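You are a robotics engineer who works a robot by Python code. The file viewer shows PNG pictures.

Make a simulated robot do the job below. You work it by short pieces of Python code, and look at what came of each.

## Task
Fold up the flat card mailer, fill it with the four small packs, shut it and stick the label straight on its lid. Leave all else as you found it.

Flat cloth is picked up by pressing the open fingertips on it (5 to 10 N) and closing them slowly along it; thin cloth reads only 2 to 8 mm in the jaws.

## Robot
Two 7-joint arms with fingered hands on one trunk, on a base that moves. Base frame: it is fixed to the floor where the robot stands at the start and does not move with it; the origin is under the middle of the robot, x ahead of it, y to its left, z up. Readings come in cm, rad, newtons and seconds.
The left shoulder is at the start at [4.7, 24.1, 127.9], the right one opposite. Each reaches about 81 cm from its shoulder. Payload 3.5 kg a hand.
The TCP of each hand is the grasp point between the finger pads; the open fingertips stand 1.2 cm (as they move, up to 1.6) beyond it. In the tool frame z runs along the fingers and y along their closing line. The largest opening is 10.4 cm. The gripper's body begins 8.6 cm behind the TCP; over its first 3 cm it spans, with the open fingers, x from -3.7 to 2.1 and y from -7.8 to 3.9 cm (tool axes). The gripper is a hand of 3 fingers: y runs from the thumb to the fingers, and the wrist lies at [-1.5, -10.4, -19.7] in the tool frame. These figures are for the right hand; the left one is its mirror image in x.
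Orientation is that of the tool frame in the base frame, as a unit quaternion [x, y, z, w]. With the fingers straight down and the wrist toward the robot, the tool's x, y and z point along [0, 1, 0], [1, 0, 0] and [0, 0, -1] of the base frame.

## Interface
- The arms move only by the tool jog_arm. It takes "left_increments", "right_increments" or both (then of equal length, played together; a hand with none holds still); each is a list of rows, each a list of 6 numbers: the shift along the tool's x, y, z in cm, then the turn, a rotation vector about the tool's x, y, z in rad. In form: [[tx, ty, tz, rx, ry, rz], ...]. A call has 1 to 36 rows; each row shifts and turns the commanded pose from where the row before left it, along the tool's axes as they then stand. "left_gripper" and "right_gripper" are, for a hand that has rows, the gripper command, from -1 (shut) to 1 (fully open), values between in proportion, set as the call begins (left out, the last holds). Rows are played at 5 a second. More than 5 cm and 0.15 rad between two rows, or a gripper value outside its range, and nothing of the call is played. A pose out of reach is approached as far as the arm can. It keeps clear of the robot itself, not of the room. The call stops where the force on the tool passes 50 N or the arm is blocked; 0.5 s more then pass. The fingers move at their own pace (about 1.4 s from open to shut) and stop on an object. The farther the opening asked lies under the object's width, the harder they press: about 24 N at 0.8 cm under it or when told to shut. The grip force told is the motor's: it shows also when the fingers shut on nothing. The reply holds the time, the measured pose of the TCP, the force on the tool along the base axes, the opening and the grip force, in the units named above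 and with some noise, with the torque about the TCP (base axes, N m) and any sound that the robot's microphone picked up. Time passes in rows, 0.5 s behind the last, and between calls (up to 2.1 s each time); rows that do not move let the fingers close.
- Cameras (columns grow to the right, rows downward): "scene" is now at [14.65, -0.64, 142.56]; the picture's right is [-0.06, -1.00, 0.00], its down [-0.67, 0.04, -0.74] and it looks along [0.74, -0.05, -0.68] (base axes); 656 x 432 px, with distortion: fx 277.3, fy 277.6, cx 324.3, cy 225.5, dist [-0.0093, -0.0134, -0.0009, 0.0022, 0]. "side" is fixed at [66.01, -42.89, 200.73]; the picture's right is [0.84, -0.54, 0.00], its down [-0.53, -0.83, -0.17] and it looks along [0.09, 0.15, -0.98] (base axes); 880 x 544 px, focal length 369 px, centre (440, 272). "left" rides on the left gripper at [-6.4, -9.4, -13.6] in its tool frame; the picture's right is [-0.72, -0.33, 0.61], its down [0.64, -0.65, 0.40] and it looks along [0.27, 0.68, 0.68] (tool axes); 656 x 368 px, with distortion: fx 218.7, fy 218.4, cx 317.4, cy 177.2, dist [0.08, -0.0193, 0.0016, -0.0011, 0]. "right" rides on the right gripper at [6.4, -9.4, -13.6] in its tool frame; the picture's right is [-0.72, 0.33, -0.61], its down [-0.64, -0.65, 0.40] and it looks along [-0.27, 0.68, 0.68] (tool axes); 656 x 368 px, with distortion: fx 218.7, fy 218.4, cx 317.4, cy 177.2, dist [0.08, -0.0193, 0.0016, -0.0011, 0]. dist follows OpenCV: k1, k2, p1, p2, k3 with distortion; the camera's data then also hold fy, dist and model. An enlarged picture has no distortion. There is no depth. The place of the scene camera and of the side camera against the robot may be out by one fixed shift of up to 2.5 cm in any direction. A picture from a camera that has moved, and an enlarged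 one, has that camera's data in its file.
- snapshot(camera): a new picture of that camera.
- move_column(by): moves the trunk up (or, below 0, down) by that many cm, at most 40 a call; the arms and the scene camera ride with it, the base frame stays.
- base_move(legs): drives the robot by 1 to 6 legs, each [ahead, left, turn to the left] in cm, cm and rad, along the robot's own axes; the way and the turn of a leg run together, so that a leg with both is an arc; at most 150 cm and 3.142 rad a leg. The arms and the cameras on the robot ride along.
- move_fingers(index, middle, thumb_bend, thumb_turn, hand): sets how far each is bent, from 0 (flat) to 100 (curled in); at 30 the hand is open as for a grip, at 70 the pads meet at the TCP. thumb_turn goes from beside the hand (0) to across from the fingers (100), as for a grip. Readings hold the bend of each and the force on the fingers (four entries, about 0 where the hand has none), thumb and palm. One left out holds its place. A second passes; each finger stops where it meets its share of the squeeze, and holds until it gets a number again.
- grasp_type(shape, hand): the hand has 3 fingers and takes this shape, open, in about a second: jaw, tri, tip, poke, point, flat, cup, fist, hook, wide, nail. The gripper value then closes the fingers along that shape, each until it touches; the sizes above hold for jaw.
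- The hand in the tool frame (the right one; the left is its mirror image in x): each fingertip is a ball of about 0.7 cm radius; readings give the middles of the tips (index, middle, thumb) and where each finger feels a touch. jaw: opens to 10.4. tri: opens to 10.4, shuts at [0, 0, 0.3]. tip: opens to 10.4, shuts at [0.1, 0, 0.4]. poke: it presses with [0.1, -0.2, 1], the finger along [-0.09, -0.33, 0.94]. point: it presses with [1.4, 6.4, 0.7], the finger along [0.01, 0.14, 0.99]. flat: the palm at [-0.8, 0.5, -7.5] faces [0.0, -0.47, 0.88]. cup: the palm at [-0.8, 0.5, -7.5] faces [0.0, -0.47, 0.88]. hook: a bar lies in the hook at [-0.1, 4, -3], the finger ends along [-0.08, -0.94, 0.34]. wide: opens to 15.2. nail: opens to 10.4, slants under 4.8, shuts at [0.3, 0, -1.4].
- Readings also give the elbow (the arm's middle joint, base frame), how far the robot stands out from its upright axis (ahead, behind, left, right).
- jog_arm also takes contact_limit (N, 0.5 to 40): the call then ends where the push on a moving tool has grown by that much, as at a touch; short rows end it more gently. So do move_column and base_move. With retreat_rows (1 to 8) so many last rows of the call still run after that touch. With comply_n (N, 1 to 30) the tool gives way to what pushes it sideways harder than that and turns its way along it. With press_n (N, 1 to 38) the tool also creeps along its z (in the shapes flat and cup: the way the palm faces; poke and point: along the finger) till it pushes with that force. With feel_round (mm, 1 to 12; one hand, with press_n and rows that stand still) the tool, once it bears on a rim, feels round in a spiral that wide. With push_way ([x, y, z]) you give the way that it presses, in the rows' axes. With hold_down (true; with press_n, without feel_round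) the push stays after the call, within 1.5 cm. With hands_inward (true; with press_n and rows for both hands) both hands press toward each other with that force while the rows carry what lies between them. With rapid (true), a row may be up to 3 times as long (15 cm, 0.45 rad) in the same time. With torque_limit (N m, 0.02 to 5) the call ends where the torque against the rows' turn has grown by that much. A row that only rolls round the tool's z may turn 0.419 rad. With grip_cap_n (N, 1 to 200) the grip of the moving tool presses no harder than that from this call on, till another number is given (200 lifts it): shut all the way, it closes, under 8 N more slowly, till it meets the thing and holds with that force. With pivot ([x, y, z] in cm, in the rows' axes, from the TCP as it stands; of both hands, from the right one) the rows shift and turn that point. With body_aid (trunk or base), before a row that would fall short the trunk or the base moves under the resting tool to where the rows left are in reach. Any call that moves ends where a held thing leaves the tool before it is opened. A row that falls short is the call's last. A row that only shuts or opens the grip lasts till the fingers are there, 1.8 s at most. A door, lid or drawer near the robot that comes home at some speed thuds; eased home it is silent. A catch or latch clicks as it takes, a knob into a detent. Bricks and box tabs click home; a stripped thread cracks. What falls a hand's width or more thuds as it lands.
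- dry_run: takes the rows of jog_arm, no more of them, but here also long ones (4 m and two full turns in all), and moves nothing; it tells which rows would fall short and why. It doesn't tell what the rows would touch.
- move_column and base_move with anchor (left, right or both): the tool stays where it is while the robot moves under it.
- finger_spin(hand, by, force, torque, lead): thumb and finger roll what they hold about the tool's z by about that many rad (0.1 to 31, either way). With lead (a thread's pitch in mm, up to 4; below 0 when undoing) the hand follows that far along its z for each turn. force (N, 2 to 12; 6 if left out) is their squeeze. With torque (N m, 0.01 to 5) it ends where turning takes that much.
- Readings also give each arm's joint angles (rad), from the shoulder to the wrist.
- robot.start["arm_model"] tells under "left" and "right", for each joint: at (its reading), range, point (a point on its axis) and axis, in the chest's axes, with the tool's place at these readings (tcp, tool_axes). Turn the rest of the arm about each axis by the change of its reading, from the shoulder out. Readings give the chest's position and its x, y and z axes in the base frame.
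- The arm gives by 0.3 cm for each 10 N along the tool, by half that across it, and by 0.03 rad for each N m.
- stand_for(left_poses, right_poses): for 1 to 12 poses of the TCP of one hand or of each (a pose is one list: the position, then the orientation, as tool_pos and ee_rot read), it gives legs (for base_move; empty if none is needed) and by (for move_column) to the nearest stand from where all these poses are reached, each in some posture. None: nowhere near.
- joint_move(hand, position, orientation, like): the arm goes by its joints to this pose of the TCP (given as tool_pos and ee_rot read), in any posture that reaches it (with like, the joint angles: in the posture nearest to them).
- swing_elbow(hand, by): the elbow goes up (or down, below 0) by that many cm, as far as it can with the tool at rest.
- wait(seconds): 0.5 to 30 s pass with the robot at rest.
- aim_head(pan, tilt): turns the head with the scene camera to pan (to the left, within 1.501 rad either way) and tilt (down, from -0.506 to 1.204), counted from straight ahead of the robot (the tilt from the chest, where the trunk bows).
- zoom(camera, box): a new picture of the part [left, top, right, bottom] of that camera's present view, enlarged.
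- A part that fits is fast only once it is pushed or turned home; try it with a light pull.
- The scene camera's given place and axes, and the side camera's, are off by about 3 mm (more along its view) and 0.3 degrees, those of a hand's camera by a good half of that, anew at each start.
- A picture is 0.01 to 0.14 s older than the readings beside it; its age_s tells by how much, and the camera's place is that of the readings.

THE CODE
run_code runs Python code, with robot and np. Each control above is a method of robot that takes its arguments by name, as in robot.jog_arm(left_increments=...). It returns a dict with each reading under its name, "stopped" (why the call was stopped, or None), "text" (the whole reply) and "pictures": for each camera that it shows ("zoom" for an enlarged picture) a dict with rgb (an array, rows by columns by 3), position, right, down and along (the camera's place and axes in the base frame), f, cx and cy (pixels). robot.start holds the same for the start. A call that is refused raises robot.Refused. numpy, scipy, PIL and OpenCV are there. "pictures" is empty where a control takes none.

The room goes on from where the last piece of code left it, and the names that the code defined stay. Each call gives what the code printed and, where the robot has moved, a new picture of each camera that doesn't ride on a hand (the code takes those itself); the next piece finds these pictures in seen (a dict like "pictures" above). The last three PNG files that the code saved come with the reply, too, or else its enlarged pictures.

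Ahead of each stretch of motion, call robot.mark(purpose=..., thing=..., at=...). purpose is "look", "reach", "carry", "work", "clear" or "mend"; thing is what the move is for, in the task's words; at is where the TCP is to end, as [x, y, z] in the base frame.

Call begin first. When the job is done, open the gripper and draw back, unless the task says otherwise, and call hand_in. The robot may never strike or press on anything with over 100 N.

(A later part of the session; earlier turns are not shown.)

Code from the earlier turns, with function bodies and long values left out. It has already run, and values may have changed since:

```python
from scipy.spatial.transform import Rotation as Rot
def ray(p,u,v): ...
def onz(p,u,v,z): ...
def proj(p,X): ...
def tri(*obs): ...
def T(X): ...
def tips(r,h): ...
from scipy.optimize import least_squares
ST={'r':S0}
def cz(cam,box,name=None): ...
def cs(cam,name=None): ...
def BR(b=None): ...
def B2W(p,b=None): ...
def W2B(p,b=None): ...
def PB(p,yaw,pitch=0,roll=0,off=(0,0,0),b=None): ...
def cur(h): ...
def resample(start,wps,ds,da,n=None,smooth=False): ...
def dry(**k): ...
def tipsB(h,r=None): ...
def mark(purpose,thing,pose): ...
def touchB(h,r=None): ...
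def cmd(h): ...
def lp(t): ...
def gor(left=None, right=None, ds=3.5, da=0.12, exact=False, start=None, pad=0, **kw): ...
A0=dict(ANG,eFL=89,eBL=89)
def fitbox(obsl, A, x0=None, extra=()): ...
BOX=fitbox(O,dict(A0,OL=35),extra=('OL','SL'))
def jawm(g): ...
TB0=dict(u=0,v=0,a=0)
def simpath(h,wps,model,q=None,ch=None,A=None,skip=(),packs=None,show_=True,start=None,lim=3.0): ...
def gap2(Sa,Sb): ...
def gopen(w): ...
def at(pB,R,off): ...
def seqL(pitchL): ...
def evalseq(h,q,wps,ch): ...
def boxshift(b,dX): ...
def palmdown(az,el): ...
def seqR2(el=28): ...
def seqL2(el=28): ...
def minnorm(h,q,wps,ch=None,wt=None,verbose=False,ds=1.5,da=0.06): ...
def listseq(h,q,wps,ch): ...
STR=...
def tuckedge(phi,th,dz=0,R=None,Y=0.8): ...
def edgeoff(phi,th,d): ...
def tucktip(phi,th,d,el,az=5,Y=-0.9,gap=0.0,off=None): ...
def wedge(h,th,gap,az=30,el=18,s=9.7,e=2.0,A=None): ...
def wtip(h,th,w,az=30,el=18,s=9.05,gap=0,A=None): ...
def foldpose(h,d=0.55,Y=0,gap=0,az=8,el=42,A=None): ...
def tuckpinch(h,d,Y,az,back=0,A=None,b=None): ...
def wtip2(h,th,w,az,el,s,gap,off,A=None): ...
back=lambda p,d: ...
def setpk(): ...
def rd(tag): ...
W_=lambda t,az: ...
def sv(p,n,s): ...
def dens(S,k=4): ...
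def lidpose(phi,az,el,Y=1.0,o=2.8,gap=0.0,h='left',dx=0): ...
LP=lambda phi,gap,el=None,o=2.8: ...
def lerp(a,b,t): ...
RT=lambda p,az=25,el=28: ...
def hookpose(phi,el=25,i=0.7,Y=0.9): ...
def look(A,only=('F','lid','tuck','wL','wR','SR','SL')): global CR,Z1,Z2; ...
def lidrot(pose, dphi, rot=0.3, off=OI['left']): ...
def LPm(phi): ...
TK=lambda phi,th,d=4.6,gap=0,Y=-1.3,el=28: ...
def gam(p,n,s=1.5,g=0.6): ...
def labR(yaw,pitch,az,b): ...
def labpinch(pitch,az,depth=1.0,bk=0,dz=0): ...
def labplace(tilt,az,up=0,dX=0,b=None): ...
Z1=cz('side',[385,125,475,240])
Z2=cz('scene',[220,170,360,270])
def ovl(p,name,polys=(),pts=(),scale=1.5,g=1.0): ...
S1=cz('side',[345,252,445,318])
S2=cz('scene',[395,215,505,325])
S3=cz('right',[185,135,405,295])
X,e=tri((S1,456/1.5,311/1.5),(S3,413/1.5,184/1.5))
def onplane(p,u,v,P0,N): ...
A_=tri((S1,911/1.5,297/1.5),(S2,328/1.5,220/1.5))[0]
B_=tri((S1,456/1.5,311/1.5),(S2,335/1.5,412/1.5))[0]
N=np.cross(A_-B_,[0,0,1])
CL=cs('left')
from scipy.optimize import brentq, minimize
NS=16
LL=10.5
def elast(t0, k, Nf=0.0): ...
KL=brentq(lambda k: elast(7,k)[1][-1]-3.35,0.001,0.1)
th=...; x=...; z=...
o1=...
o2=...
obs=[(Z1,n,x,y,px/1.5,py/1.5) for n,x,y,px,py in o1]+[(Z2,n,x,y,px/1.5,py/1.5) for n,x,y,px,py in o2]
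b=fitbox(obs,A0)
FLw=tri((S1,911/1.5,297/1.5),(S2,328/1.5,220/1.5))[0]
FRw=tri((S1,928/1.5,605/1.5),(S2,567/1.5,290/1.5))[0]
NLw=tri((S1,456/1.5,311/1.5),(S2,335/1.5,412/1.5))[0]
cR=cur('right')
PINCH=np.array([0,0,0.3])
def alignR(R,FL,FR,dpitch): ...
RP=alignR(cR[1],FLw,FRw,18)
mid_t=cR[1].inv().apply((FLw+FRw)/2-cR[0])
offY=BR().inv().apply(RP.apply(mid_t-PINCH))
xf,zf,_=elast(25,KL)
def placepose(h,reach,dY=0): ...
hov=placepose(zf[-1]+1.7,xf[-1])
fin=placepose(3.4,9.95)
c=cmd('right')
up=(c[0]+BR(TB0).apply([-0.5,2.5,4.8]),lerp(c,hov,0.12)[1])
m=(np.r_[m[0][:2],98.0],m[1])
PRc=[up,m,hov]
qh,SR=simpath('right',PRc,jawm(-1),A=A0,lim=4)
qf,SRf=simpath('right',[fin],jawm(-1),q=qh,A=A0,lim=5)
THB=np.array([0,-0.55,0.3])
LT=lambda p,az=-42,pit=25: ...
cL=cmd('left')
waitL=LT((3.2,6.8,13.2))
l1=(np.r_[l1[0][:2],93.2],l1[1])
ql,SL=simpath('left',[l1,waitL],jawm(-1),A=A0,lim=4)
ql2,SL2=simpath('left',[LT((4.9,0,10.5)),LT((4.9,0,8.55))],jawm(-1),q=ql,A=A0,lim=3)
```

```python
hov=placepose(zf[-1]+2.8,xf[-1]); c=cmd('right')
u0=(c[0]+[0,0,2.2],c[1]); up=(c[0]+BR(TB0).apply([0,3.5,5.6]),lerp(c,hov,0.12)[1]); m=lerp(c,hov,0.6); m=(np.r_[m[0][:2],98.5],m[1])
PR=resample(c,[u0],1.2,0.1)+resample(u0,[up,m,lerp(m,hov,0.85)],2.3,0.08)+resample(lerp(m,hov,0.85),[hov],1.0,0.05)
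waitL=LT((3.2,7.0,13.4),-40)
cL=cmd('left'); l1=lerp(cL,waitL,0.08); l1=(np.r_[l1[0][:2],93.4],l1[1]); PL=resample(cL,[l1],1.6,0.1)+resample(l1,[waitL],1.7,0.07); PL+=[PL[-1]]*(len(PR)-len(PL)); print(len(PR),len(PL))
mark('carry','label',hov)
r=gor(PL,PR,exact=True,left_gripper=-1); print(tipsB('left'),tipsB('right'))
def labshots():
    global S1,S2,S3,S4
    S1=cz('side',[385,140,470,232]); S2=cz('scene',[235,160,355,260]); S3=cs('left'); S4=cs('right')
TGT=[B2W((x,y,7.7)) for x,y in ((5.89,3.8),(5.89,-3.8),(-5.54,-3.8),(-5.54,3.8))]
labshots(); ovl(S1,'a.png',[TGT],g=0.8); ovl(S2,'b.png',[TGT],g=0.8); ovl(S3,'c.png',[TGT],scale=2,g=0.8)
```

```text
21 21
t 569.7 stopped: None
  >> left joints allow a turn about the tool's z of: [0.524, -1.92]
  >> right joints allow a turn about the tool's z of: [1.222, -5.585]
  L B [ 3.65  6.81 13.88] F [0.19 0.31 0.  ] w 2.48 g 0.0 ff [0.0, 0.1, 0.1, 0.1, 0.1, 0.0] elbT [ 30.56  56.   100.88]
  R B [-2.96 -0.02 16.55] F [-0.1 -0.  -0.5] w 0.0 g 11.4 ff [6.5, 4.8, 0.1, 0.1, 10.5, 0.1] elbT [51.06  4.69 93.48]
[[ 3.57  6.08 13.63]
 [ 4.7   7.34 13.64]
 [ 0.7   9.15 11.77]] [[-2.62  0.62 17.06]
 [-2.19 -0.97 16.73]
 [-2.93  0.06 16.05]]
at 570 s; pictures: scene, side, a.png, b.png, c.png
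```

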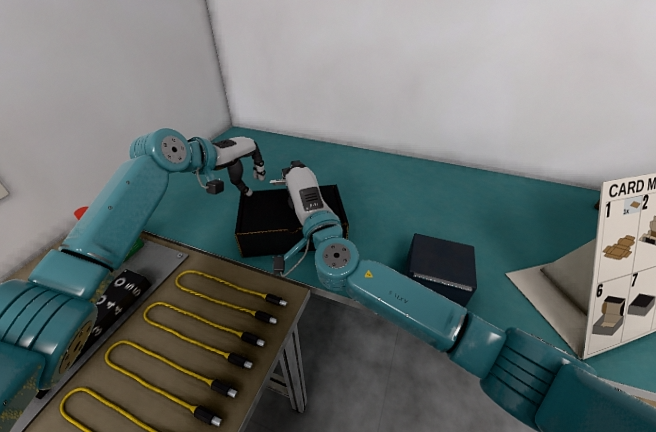

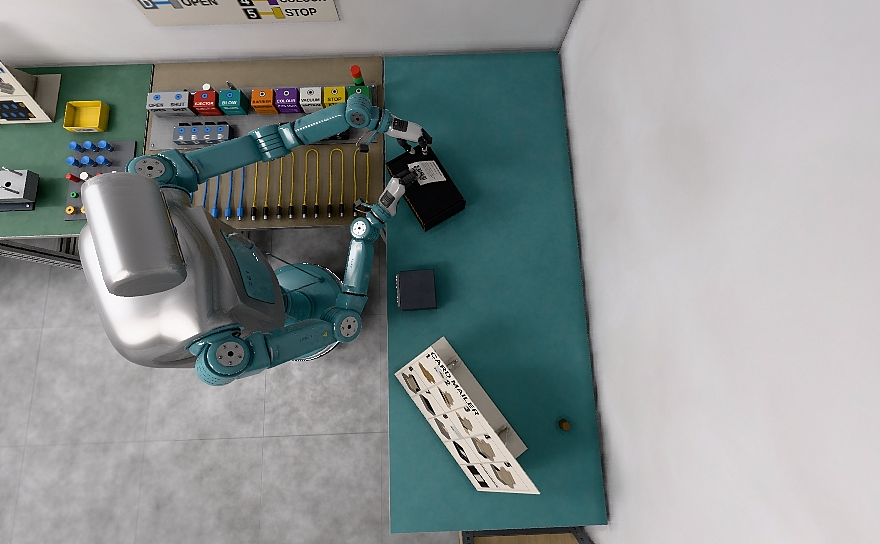

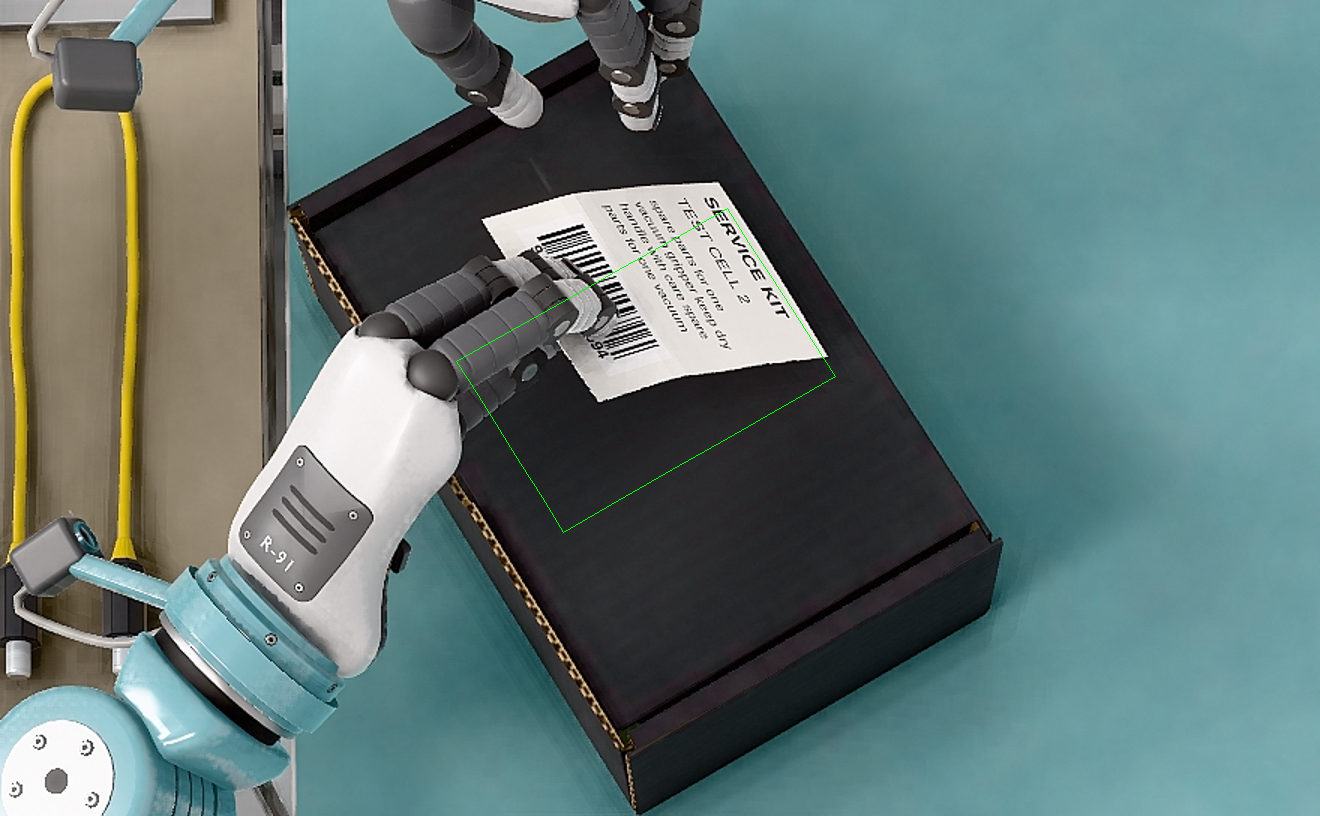

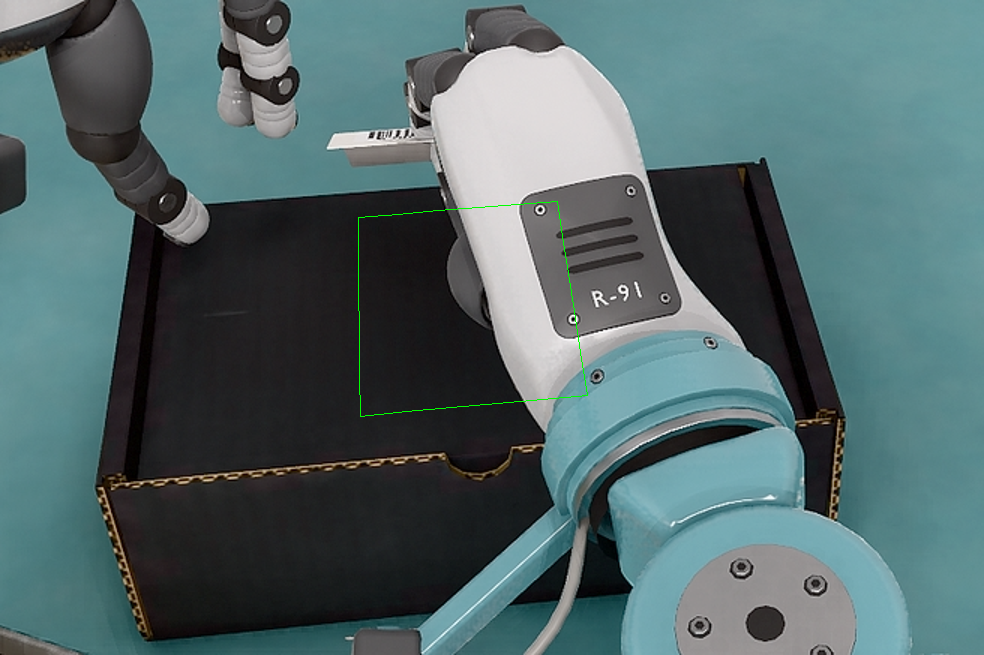

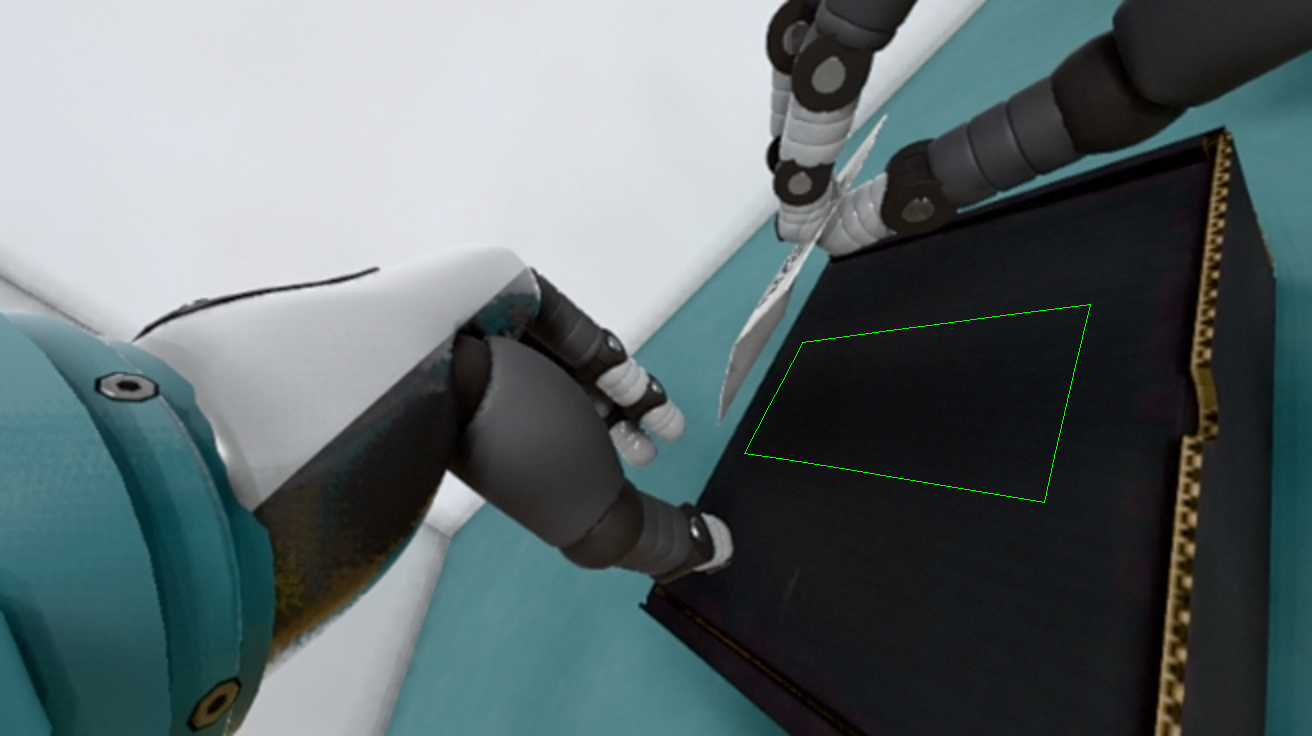

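```python
S1=cz('side',[405,152,455,192]); sv(S1,'a.png',1.5)
S3=cz('left',[330,40,480,230]); sv(S3,'b.png',2.2)
S4=cs('right'); sv(S4,'c.png',2)
print(ST['r']['left_fingertips'],ST['r'].get('left_bend'),ST['r']['left_shape'])
d=robot.dry_run(left_increments=[[0]*6]); print(d['text']); print(tips(ST['r'],'left'))
```

```text
[[-0.6, 0.27, 0.4], [1.09, 0.32, 0.41], [-0.09, -4.3, 0.33]] [70.0, 71.0, 49.0, 100.0] jaw
every row is in reach
left fingertips at the last pose, as now bent (base frame): [[93.7, 7.4, 93.6], [94.8, 8.7, 93.6], [92.6, 9.1, 92.8]]
[[93.83  7.41 93.63]
 [94.99  8.63 93.64]
 [91.04 10.56 91.77]]
at 570 s; pictures: scene, side, a.png, b.png, c.png
```

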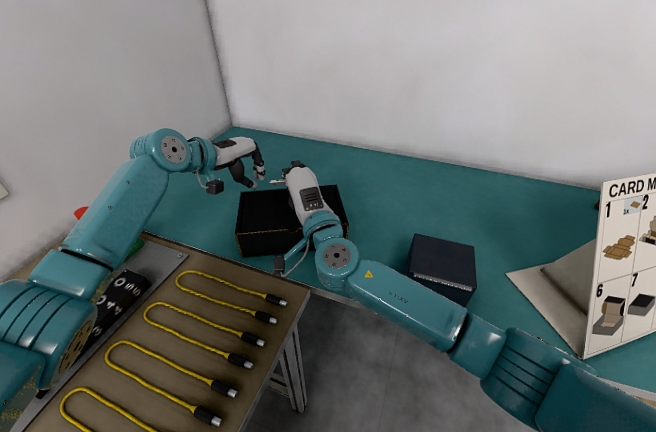

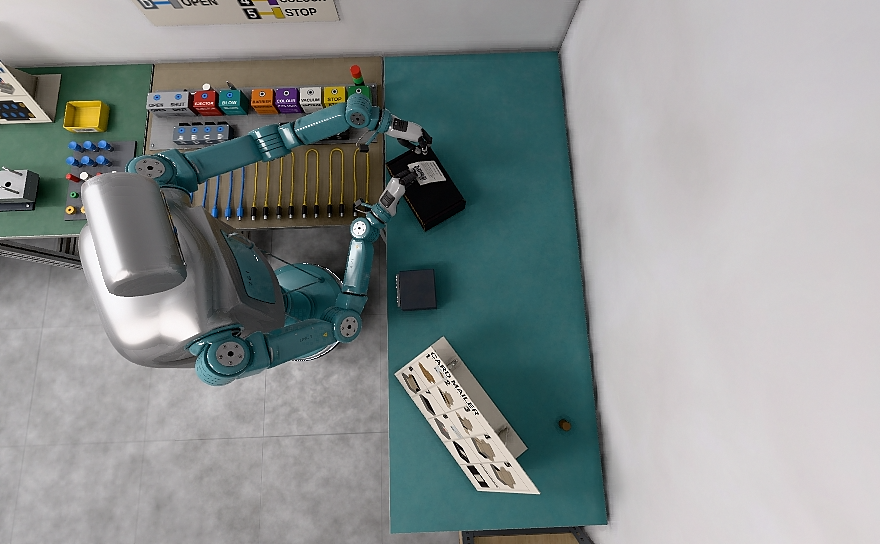

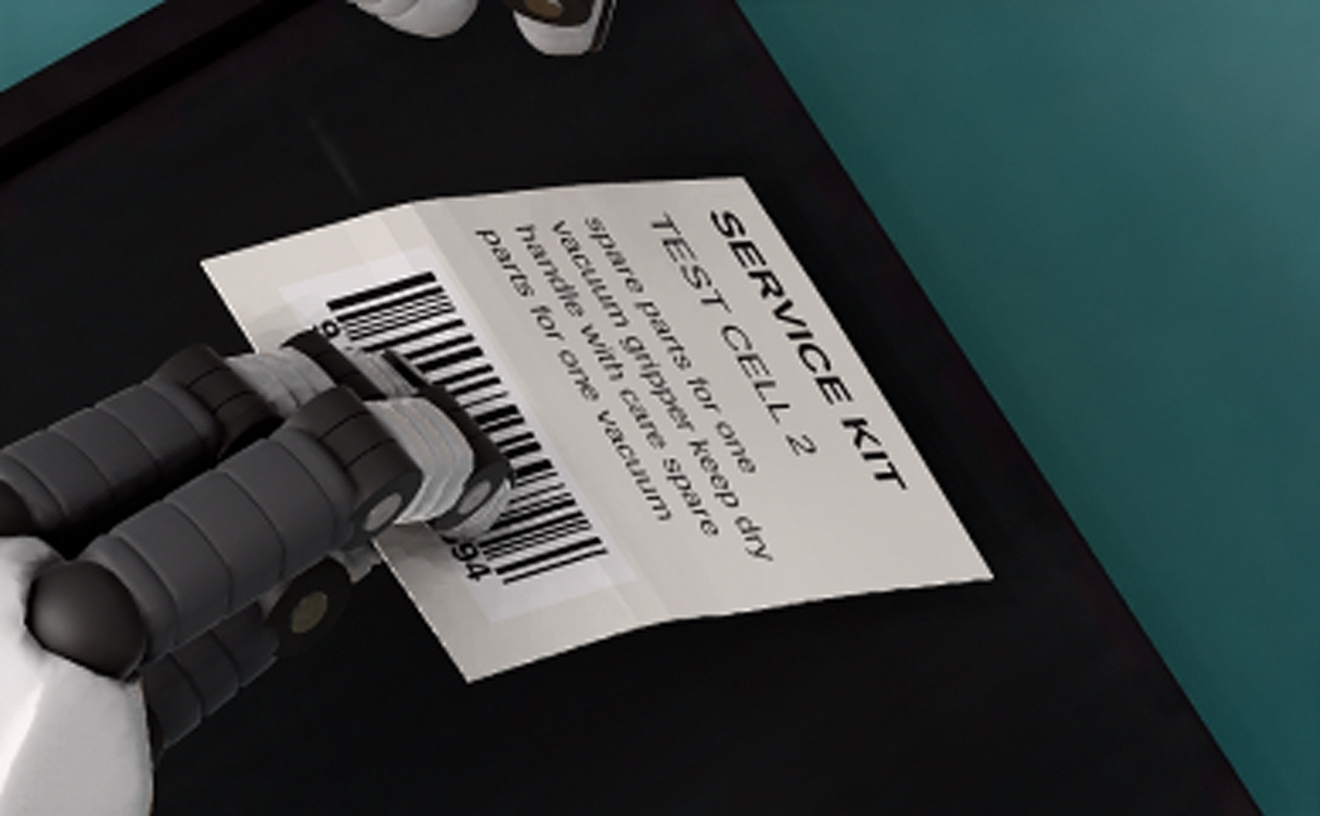

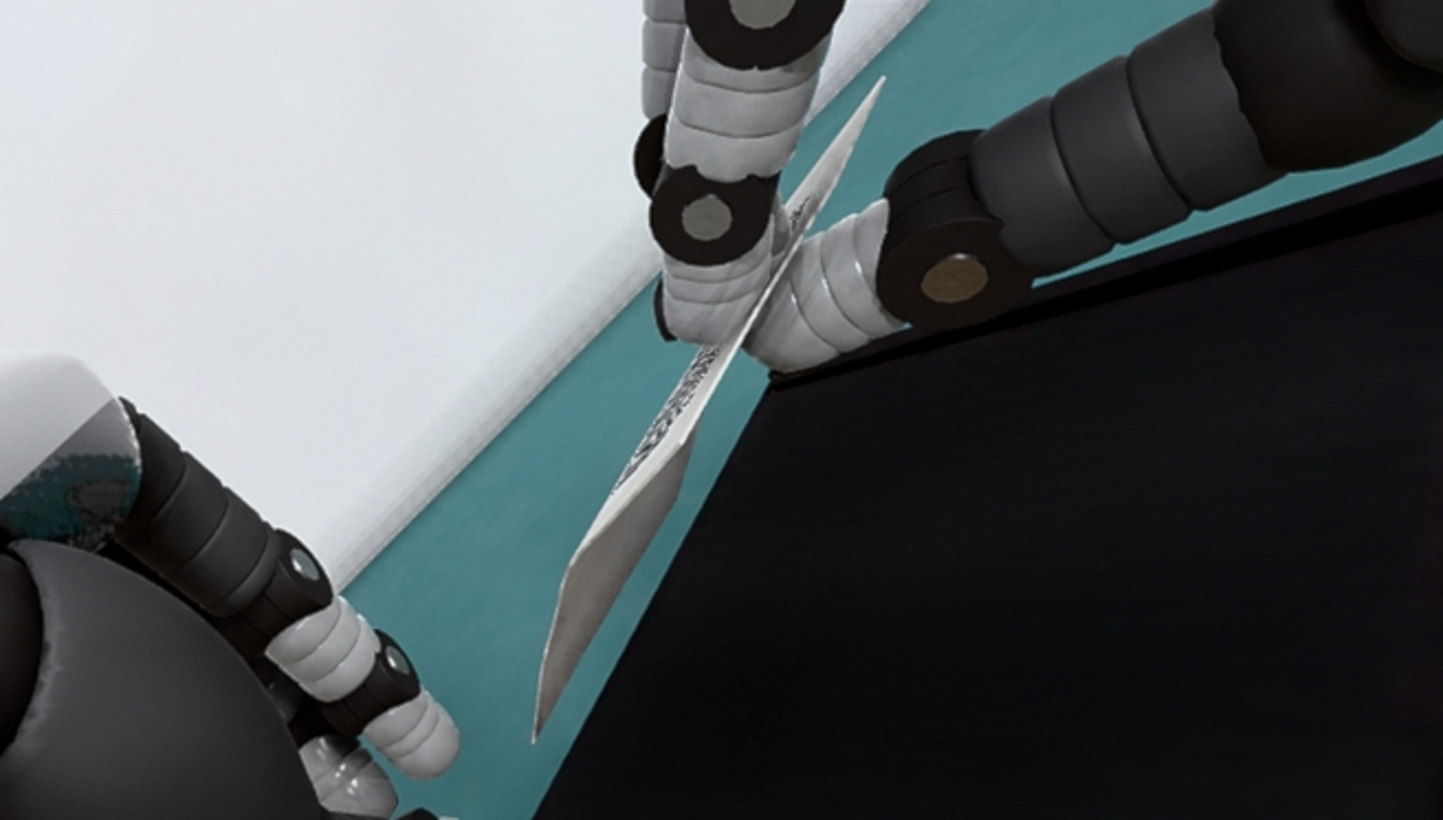

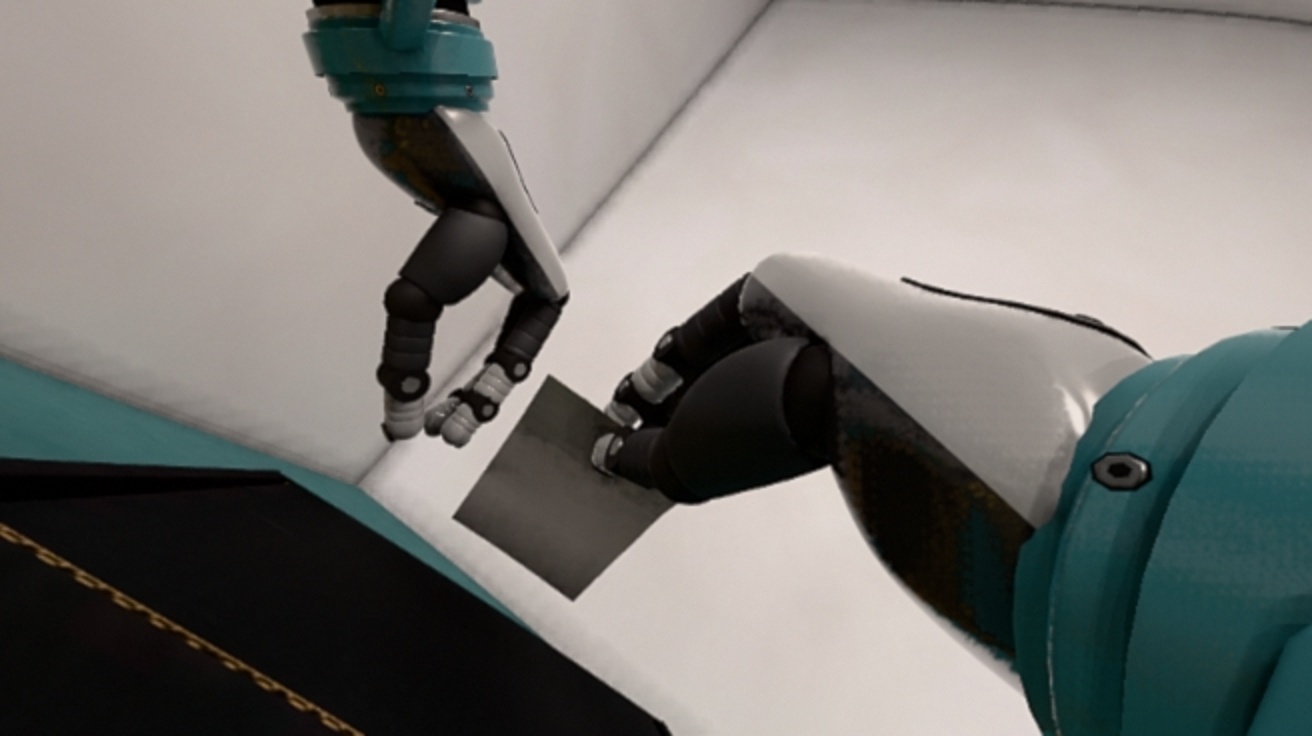

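```python
SEG=11.43/3; HW=3.805
def labpt(x,i,s):   # x: X,Y,z of the near edge's middle, yaw, roll, three tilts; i: 0..3 along, s: +1 left, -1 right
    p=np.zeros(3)
    for k in range(i): p+=SEG*np.array([np.cos(x[5+k]),0,-np.sin(x[5+k])])
    return x[:3]+(Rot.from_euler('z',x[3])*Rot.from_euler('x',x[4])).apply(p+[0,s*HW,0])
def fitlab(ob,x0):
    def f(x):
        o=[]
        for p,sc,i,s,u,v in ob:
            X=B2W(labpt(x,i,s)); o+=list((proj(p,X[None])[0]-((np.array([u,v])+0.5)/sc-0.5))/p['f']*np.linalg.norm(X-p['position']))
        return np.array(o)
    s=least_squares(f,x0); x=s.x
    print('res',np.abs(s.fun).max().round(2),'near',x[:3].round(2),'yaw,roll',np.degrees(x[3:5]).round(2),'tilts',np.degrees(x[5:]).round(1),'far',labpt(x,3,0).round(2)); return x
obA=[(S1,1.5,0,1,202,262),(S1,1.5,0,-1,470,682),(S1,1.5,1,1,412,203),(S1,1.5,1,-1,654,623),(S1,1.5,3,1,744,178),(S1,1.5,3,-1,993,577),(S1,1.5,2,1,590,183)]
obS=[(S2,1.5,0,1,328,149),(S2,1.5,1,1,334,134),(S2,1.5,3,1,352,166)]
obR=[(S4,2,0,1,548,375),(S4,2,3,1,453,517),(S4,2,3,-1,573,601),(S4,2,1,1,517,422)]
obL=[(S3,2.2,0,-1,884,77),(S3,2.2,0,1,685,443),(S3,2.2,1,1,570,566),(S3,2.2,3,1,534,743)]
x0=np.array([-3.5,0,17,0,0,0.4,0.7,0.75])
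xl=fitlab(obA+obS+obR+obL,x0); fitlab(obA+obS,x0); fitlab(obA+obR,x0); fitlab(obA+obL,x0)
# lid edges in the same side camera, finely
S5=cz('side',[380,135,472,235]); gam(S5,'a.png',2,0.6)
print(W2B(cur('right')[0]),W2B(cmd('right')[0]))
```

```text
res 0.23 near [-3.6  -0.05 16.97] yaw,roll [-0.35  0.15] tilts [27.  38.3 44. ] far [ 5.53 -0.09 10.23]
res 0.2 near [-3.62 -0.09 16.97] yaw,roll [-0.75  0.8 ] tilts [27.4 38.4 44.4] far [ 5.47 -0.12 10.19]
res 0.18 near [-3.64 -0.08 17.02] yaw,roll [-0.67  0.59] tilts [27.8 37.7 43.6] far [ 5.5  -0.12 10.28]
res 0.22 near [-3.56 -0.02 16.91] yaw,roll [-0.43  0.1 ] tilts [28.3 38.1 44.8] far [ 5.5  -0.08 10.07]
[-2.96 -0.02 16.55] [-2.92 -0.07 16.7 ]
at 570 s; pictures: scene, side, a.png
```

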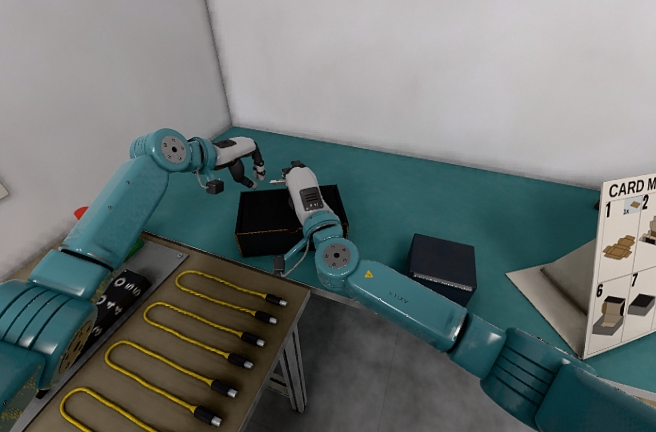

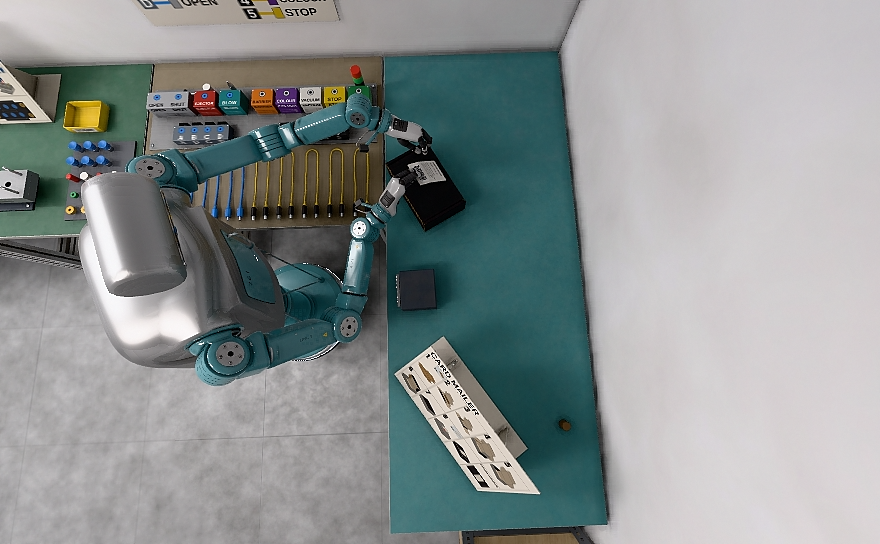

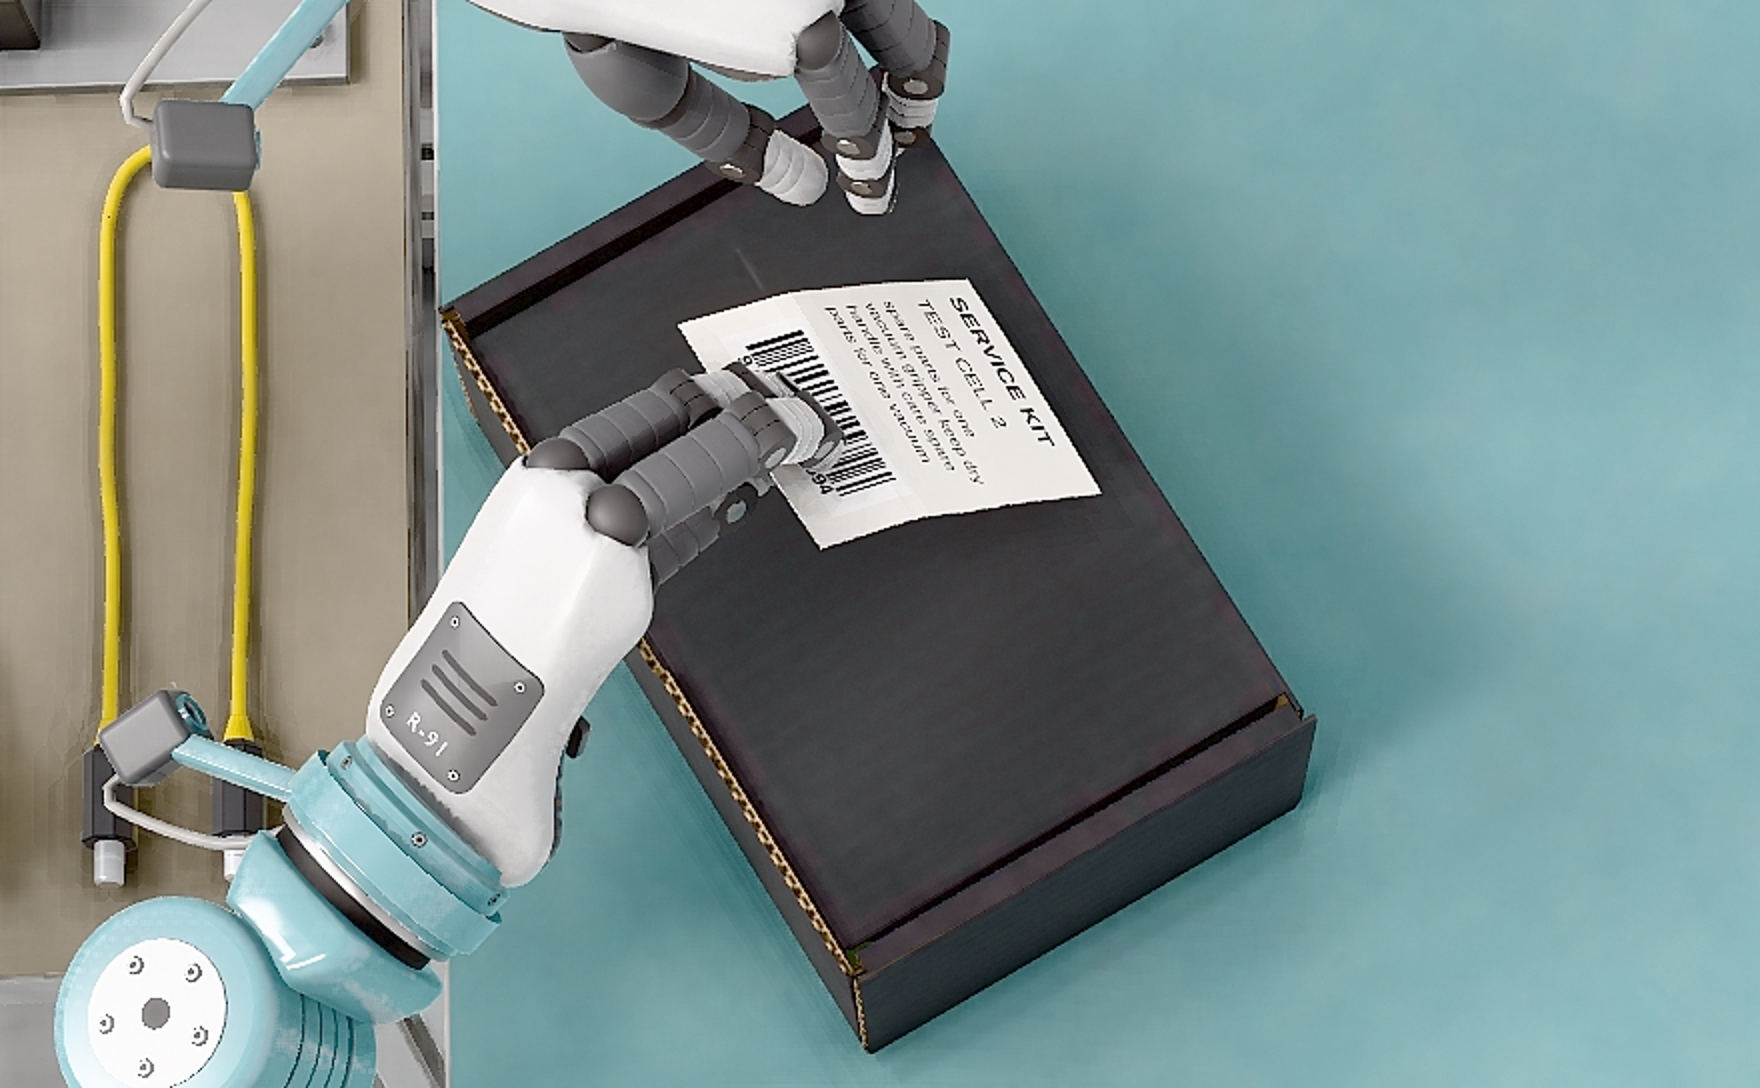

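```python
e=[W2B(onz(S5,(u+0.5)/2-0.5,(v+0.5)/2-0.5,z)) for u,v,z in ((945,160,87.8),(1288,689,87.8),(443,309,87.75),(857,978,87.75),(1315,717,87.75))]; print(np.round(e,2))
c=cmd('right'); near0=np.array([-3.6,-0.06,16.97]); nt=c[1].inv().apply(B2W(near0)-c[0])
RQ=BR()*Rot.from_euler('z',0.5,degrees=True)*Rot.from_euler('x',-0.3,degrees=True)*BR().inv()*c[1]
NP=lambda X,hn,R=RQ: at(np.array([X,0,7.76+hn]),R,nt)
P=[NP(5.93-rc,hn) for hn,rc in ((8.3,9.13),(7.4,9.13),(6.75,9.13),(6.2,9.52),(5.6,9.9),(5.05,10.2),(4.5,10.45),(4.0,10.62),(3.6,10.72))]
simpath('right',P,jawm(-1),A=A0,lim=3)
mark('carry','label',P[-1])
r=gor(None,P,exact=True,contact_limit=4); print(tipsB('left'),tipsB('right'),r['left_fingertips'])
S1=cz('side',[400,155,455,200]); ovl(S1,'a.png',[TGT]); S3=cz('left',[330,60,560,290]); ovl(S3,'b.png',[TGT],scale=2,g=0.8); S2=cz('scene',[250,175,320,235]); ovl(S2,'c.png',[TGT],g=0.8); S4=cs('right')
```

```text
[[  7.49   8.44   7.8 ]
 [  7.48 -11.06   7.8 ]
 [ -7.74  12.1    7.75]
 [ -7.78 -12.05   7.75]
 [  7.72 -12.18   7.75]]
right 5 pts; end q [ 0.89  0.12 -1.09  1.24 -1.36 -0.68  1.97] sw 46 elb [50.  4. 92.] board 22.9
     F:0.5@4(thumb4) lid:0.8@4(thumb3) tuck:0.8@4(thumb3)
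t 573.4 stopped: None
  >> right joints allow a turn about the tool's z of: [1.222, -5.411]
  L B [ 3.66  6.81 13.87] F [ 0.   0.  -0.7] w 0.01 g 24.7 ff [0.0, 0.1, 0.0, 0.0, 0.0, 0.1] elbT [ 30.56  56.   100.88]
  R B [-4.21  0.01 11.07] F [-0.1 -0.   0.8] w 0.0 g 11.7 ff [6.6, 4.8, 0.0, 0.0, 10.6, 0.0] elbT [49.52  4.28 91.98]
[[ 3.58  6.08 13.62]
 [ 4.31  7.52 13.6 ]
 [ 3.54  6.9  13.66]] [[-3.87  0.66 11.57]
 [-3.42 -0.93 11.25]
 [-4.17  0.09 10.57]] [[-0.6, 0.27, 0.4], [0.97, -0.07, 0.26], [0.0, -0.23, 0.13]]
at 573 s; pictures: scene, side, a.png, b.png, c.png
```

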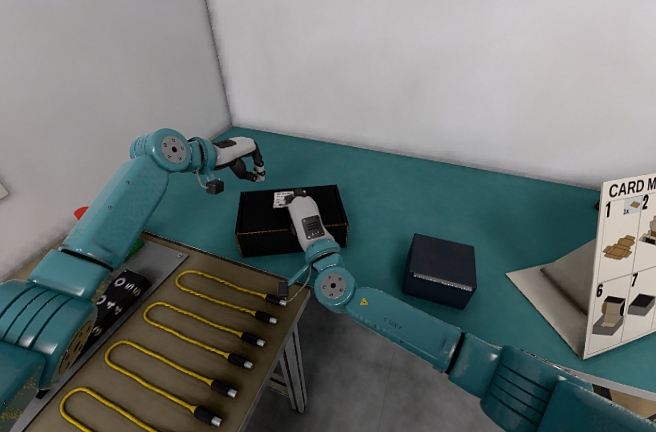

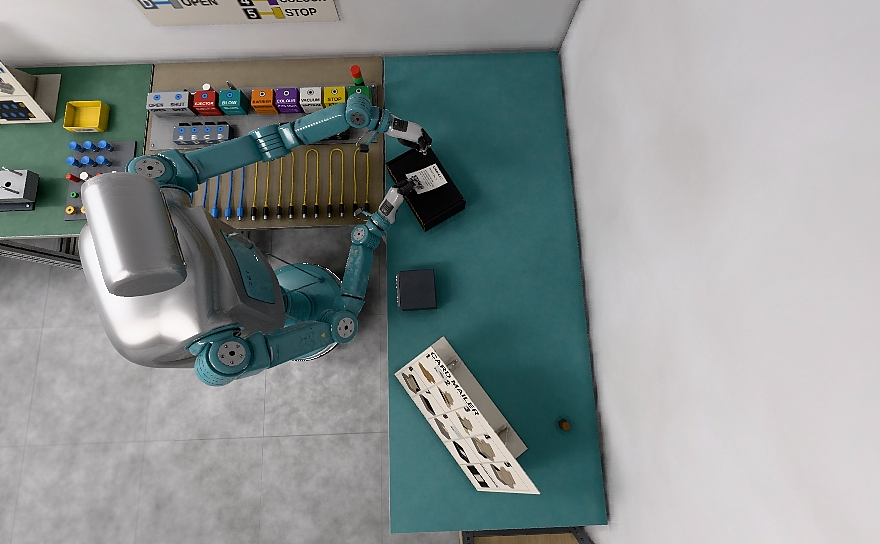

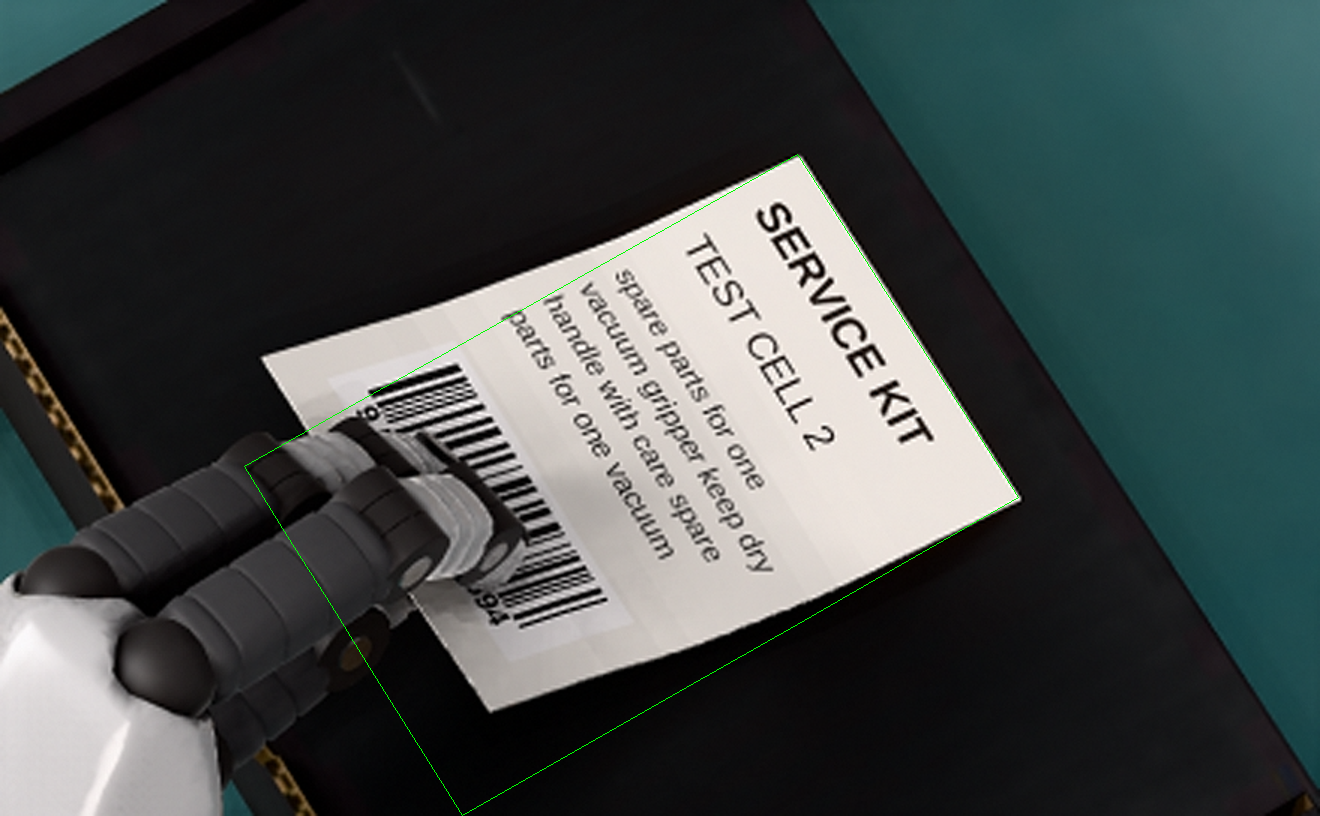

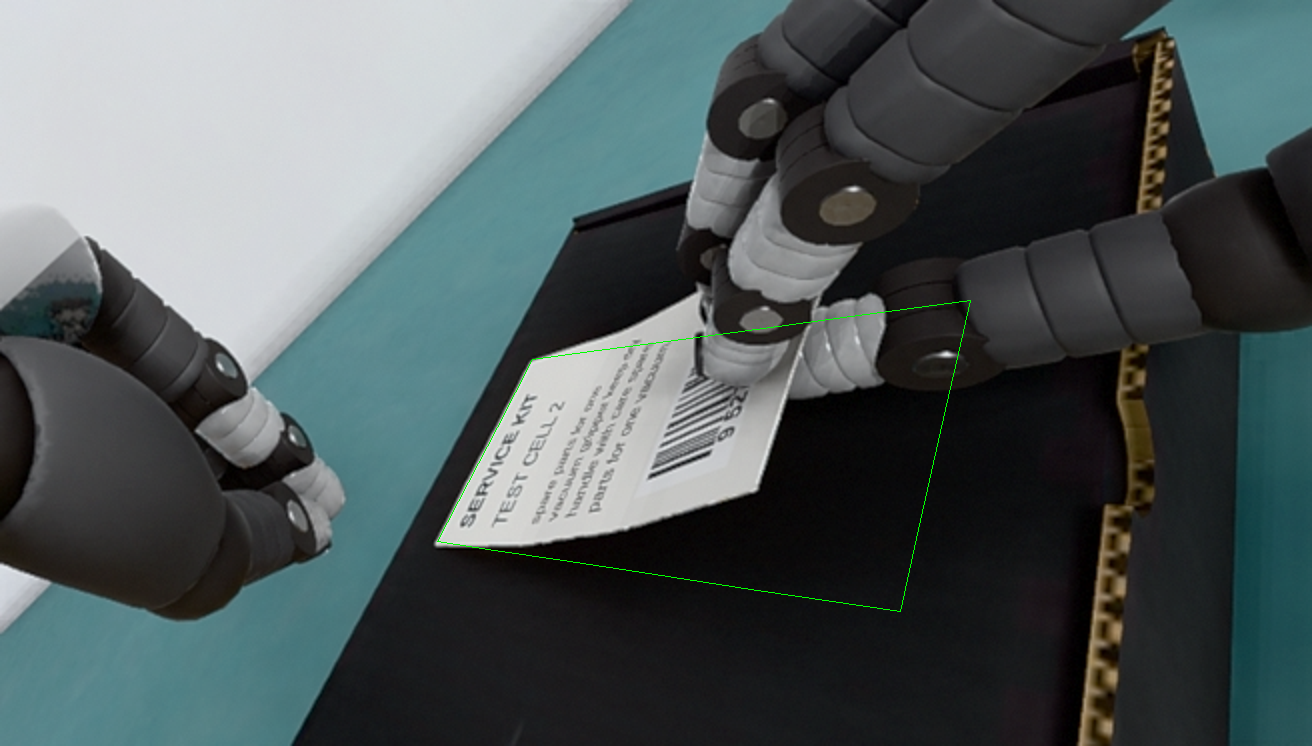

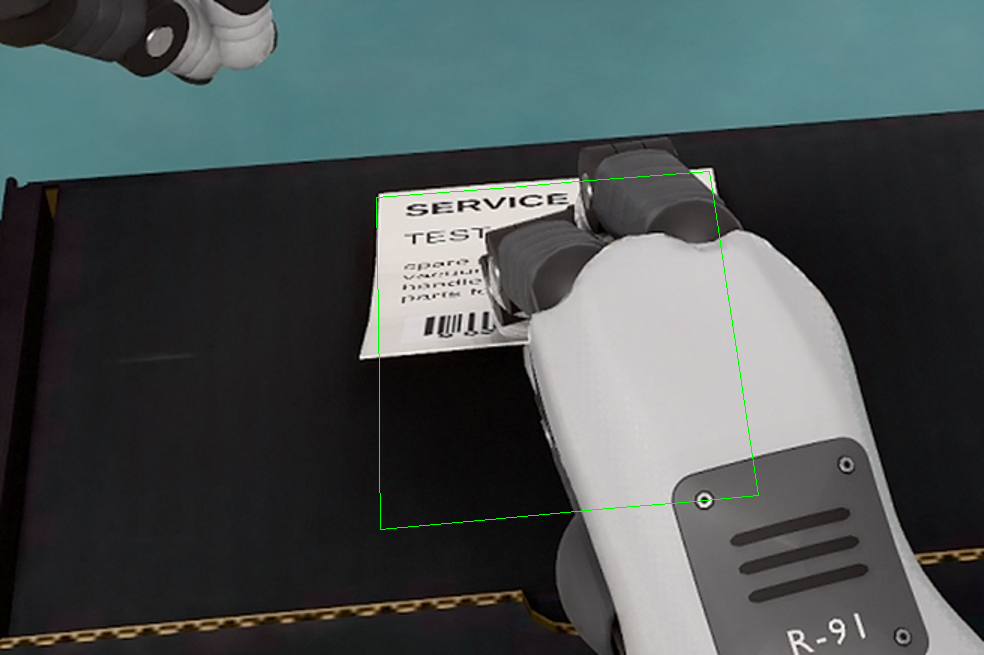

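```python
CEN=np.array([0.12,0,0.27]); LT=lambda p,az=-40,pit=25: PB(p,az,pit,0,off=CEN)
c=cmd('left')
P=resample(c,[LT((3.95,2.6,11.9)),LT((4.0,0.5,10.6)),LT((4.0,0,9.6))],1.0,0.1)+[LT((4.0,0,z)) for z in np.arange(9.3,7.7,-0.2)]
_,SL=simpath('left',P[:-6],jawm(-1),A=A0,lim=2); _,SR=simpath('right',[cur('right')],jawm(-1),show_=False); print(gap2(SL,[SR[-1]]),len(P))
mark('work','label',P[-5])
r=gor(P,exact=True,contact_limit=7); print(tipsB('left'),touchB('left'),tipsB('right'))
S1=cz('side',[400,155,455,200]); ovl(S1,'a.png',[TGT]); S3=cs('left'); ovl(S3,'b.png',[TGT],scale=2,g=0.8); S4=cz('right',[150,170,350,300]); ovl(S4,'c.png',[TGT],scale=2,g=0.6)
```

```text
left 6 pts; end q [ 1.22  0.08 -0.59  0.8   0.91 -0.69 -0.41] sw 32 elb [ 33.  52. 101.] board 60.1
     lid:0.1@5(thumb0)
(np.float64(2.0), 5, 6) 18
t 578.7 stopped: stopped in row 17 (left hand): the force on the tool changed by as much as was asked; the commanded pose now lies on the row's line, as far along as the tool got
  >> left joints allow a turn about the tool's z of: [0.175, -1.396]
  >> stopped in row 17 (left hand): the force on the tool changed by as much as was asked; the commanded pose now lies on the row's line, as far along as the tool got
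  L B [4.04 0.15 8.91] F [-1.41  0.46  3.  ] w 0.01 g 23.7 ff [0.0, 0.0, 0.1, 0.0, 0.0, 0.0] elbT [ 33.34  51.58 100.65]
  R B [-4.19  0.01 11.1 ] F [ 1.72 -0.75 -0.8 ] w 0.0 g 12.1 ff [6.5, 5.0, 0.0, 0.0, 11.4, 0.0] elbT [49.52  4.28 91.98]
[[ 3.94 -0.67  8.67]
 [ 4.7   0.86  8.65]
 [ 3.93  0.24  8.69]] [] [[-3.85  0.66 11.6 ]
 [-3.4  -0.93 11.28]
 [-4.18 -0.07 10.53]]
at 579 s; pictures: scene, side, a.png, b.png, c.png
```

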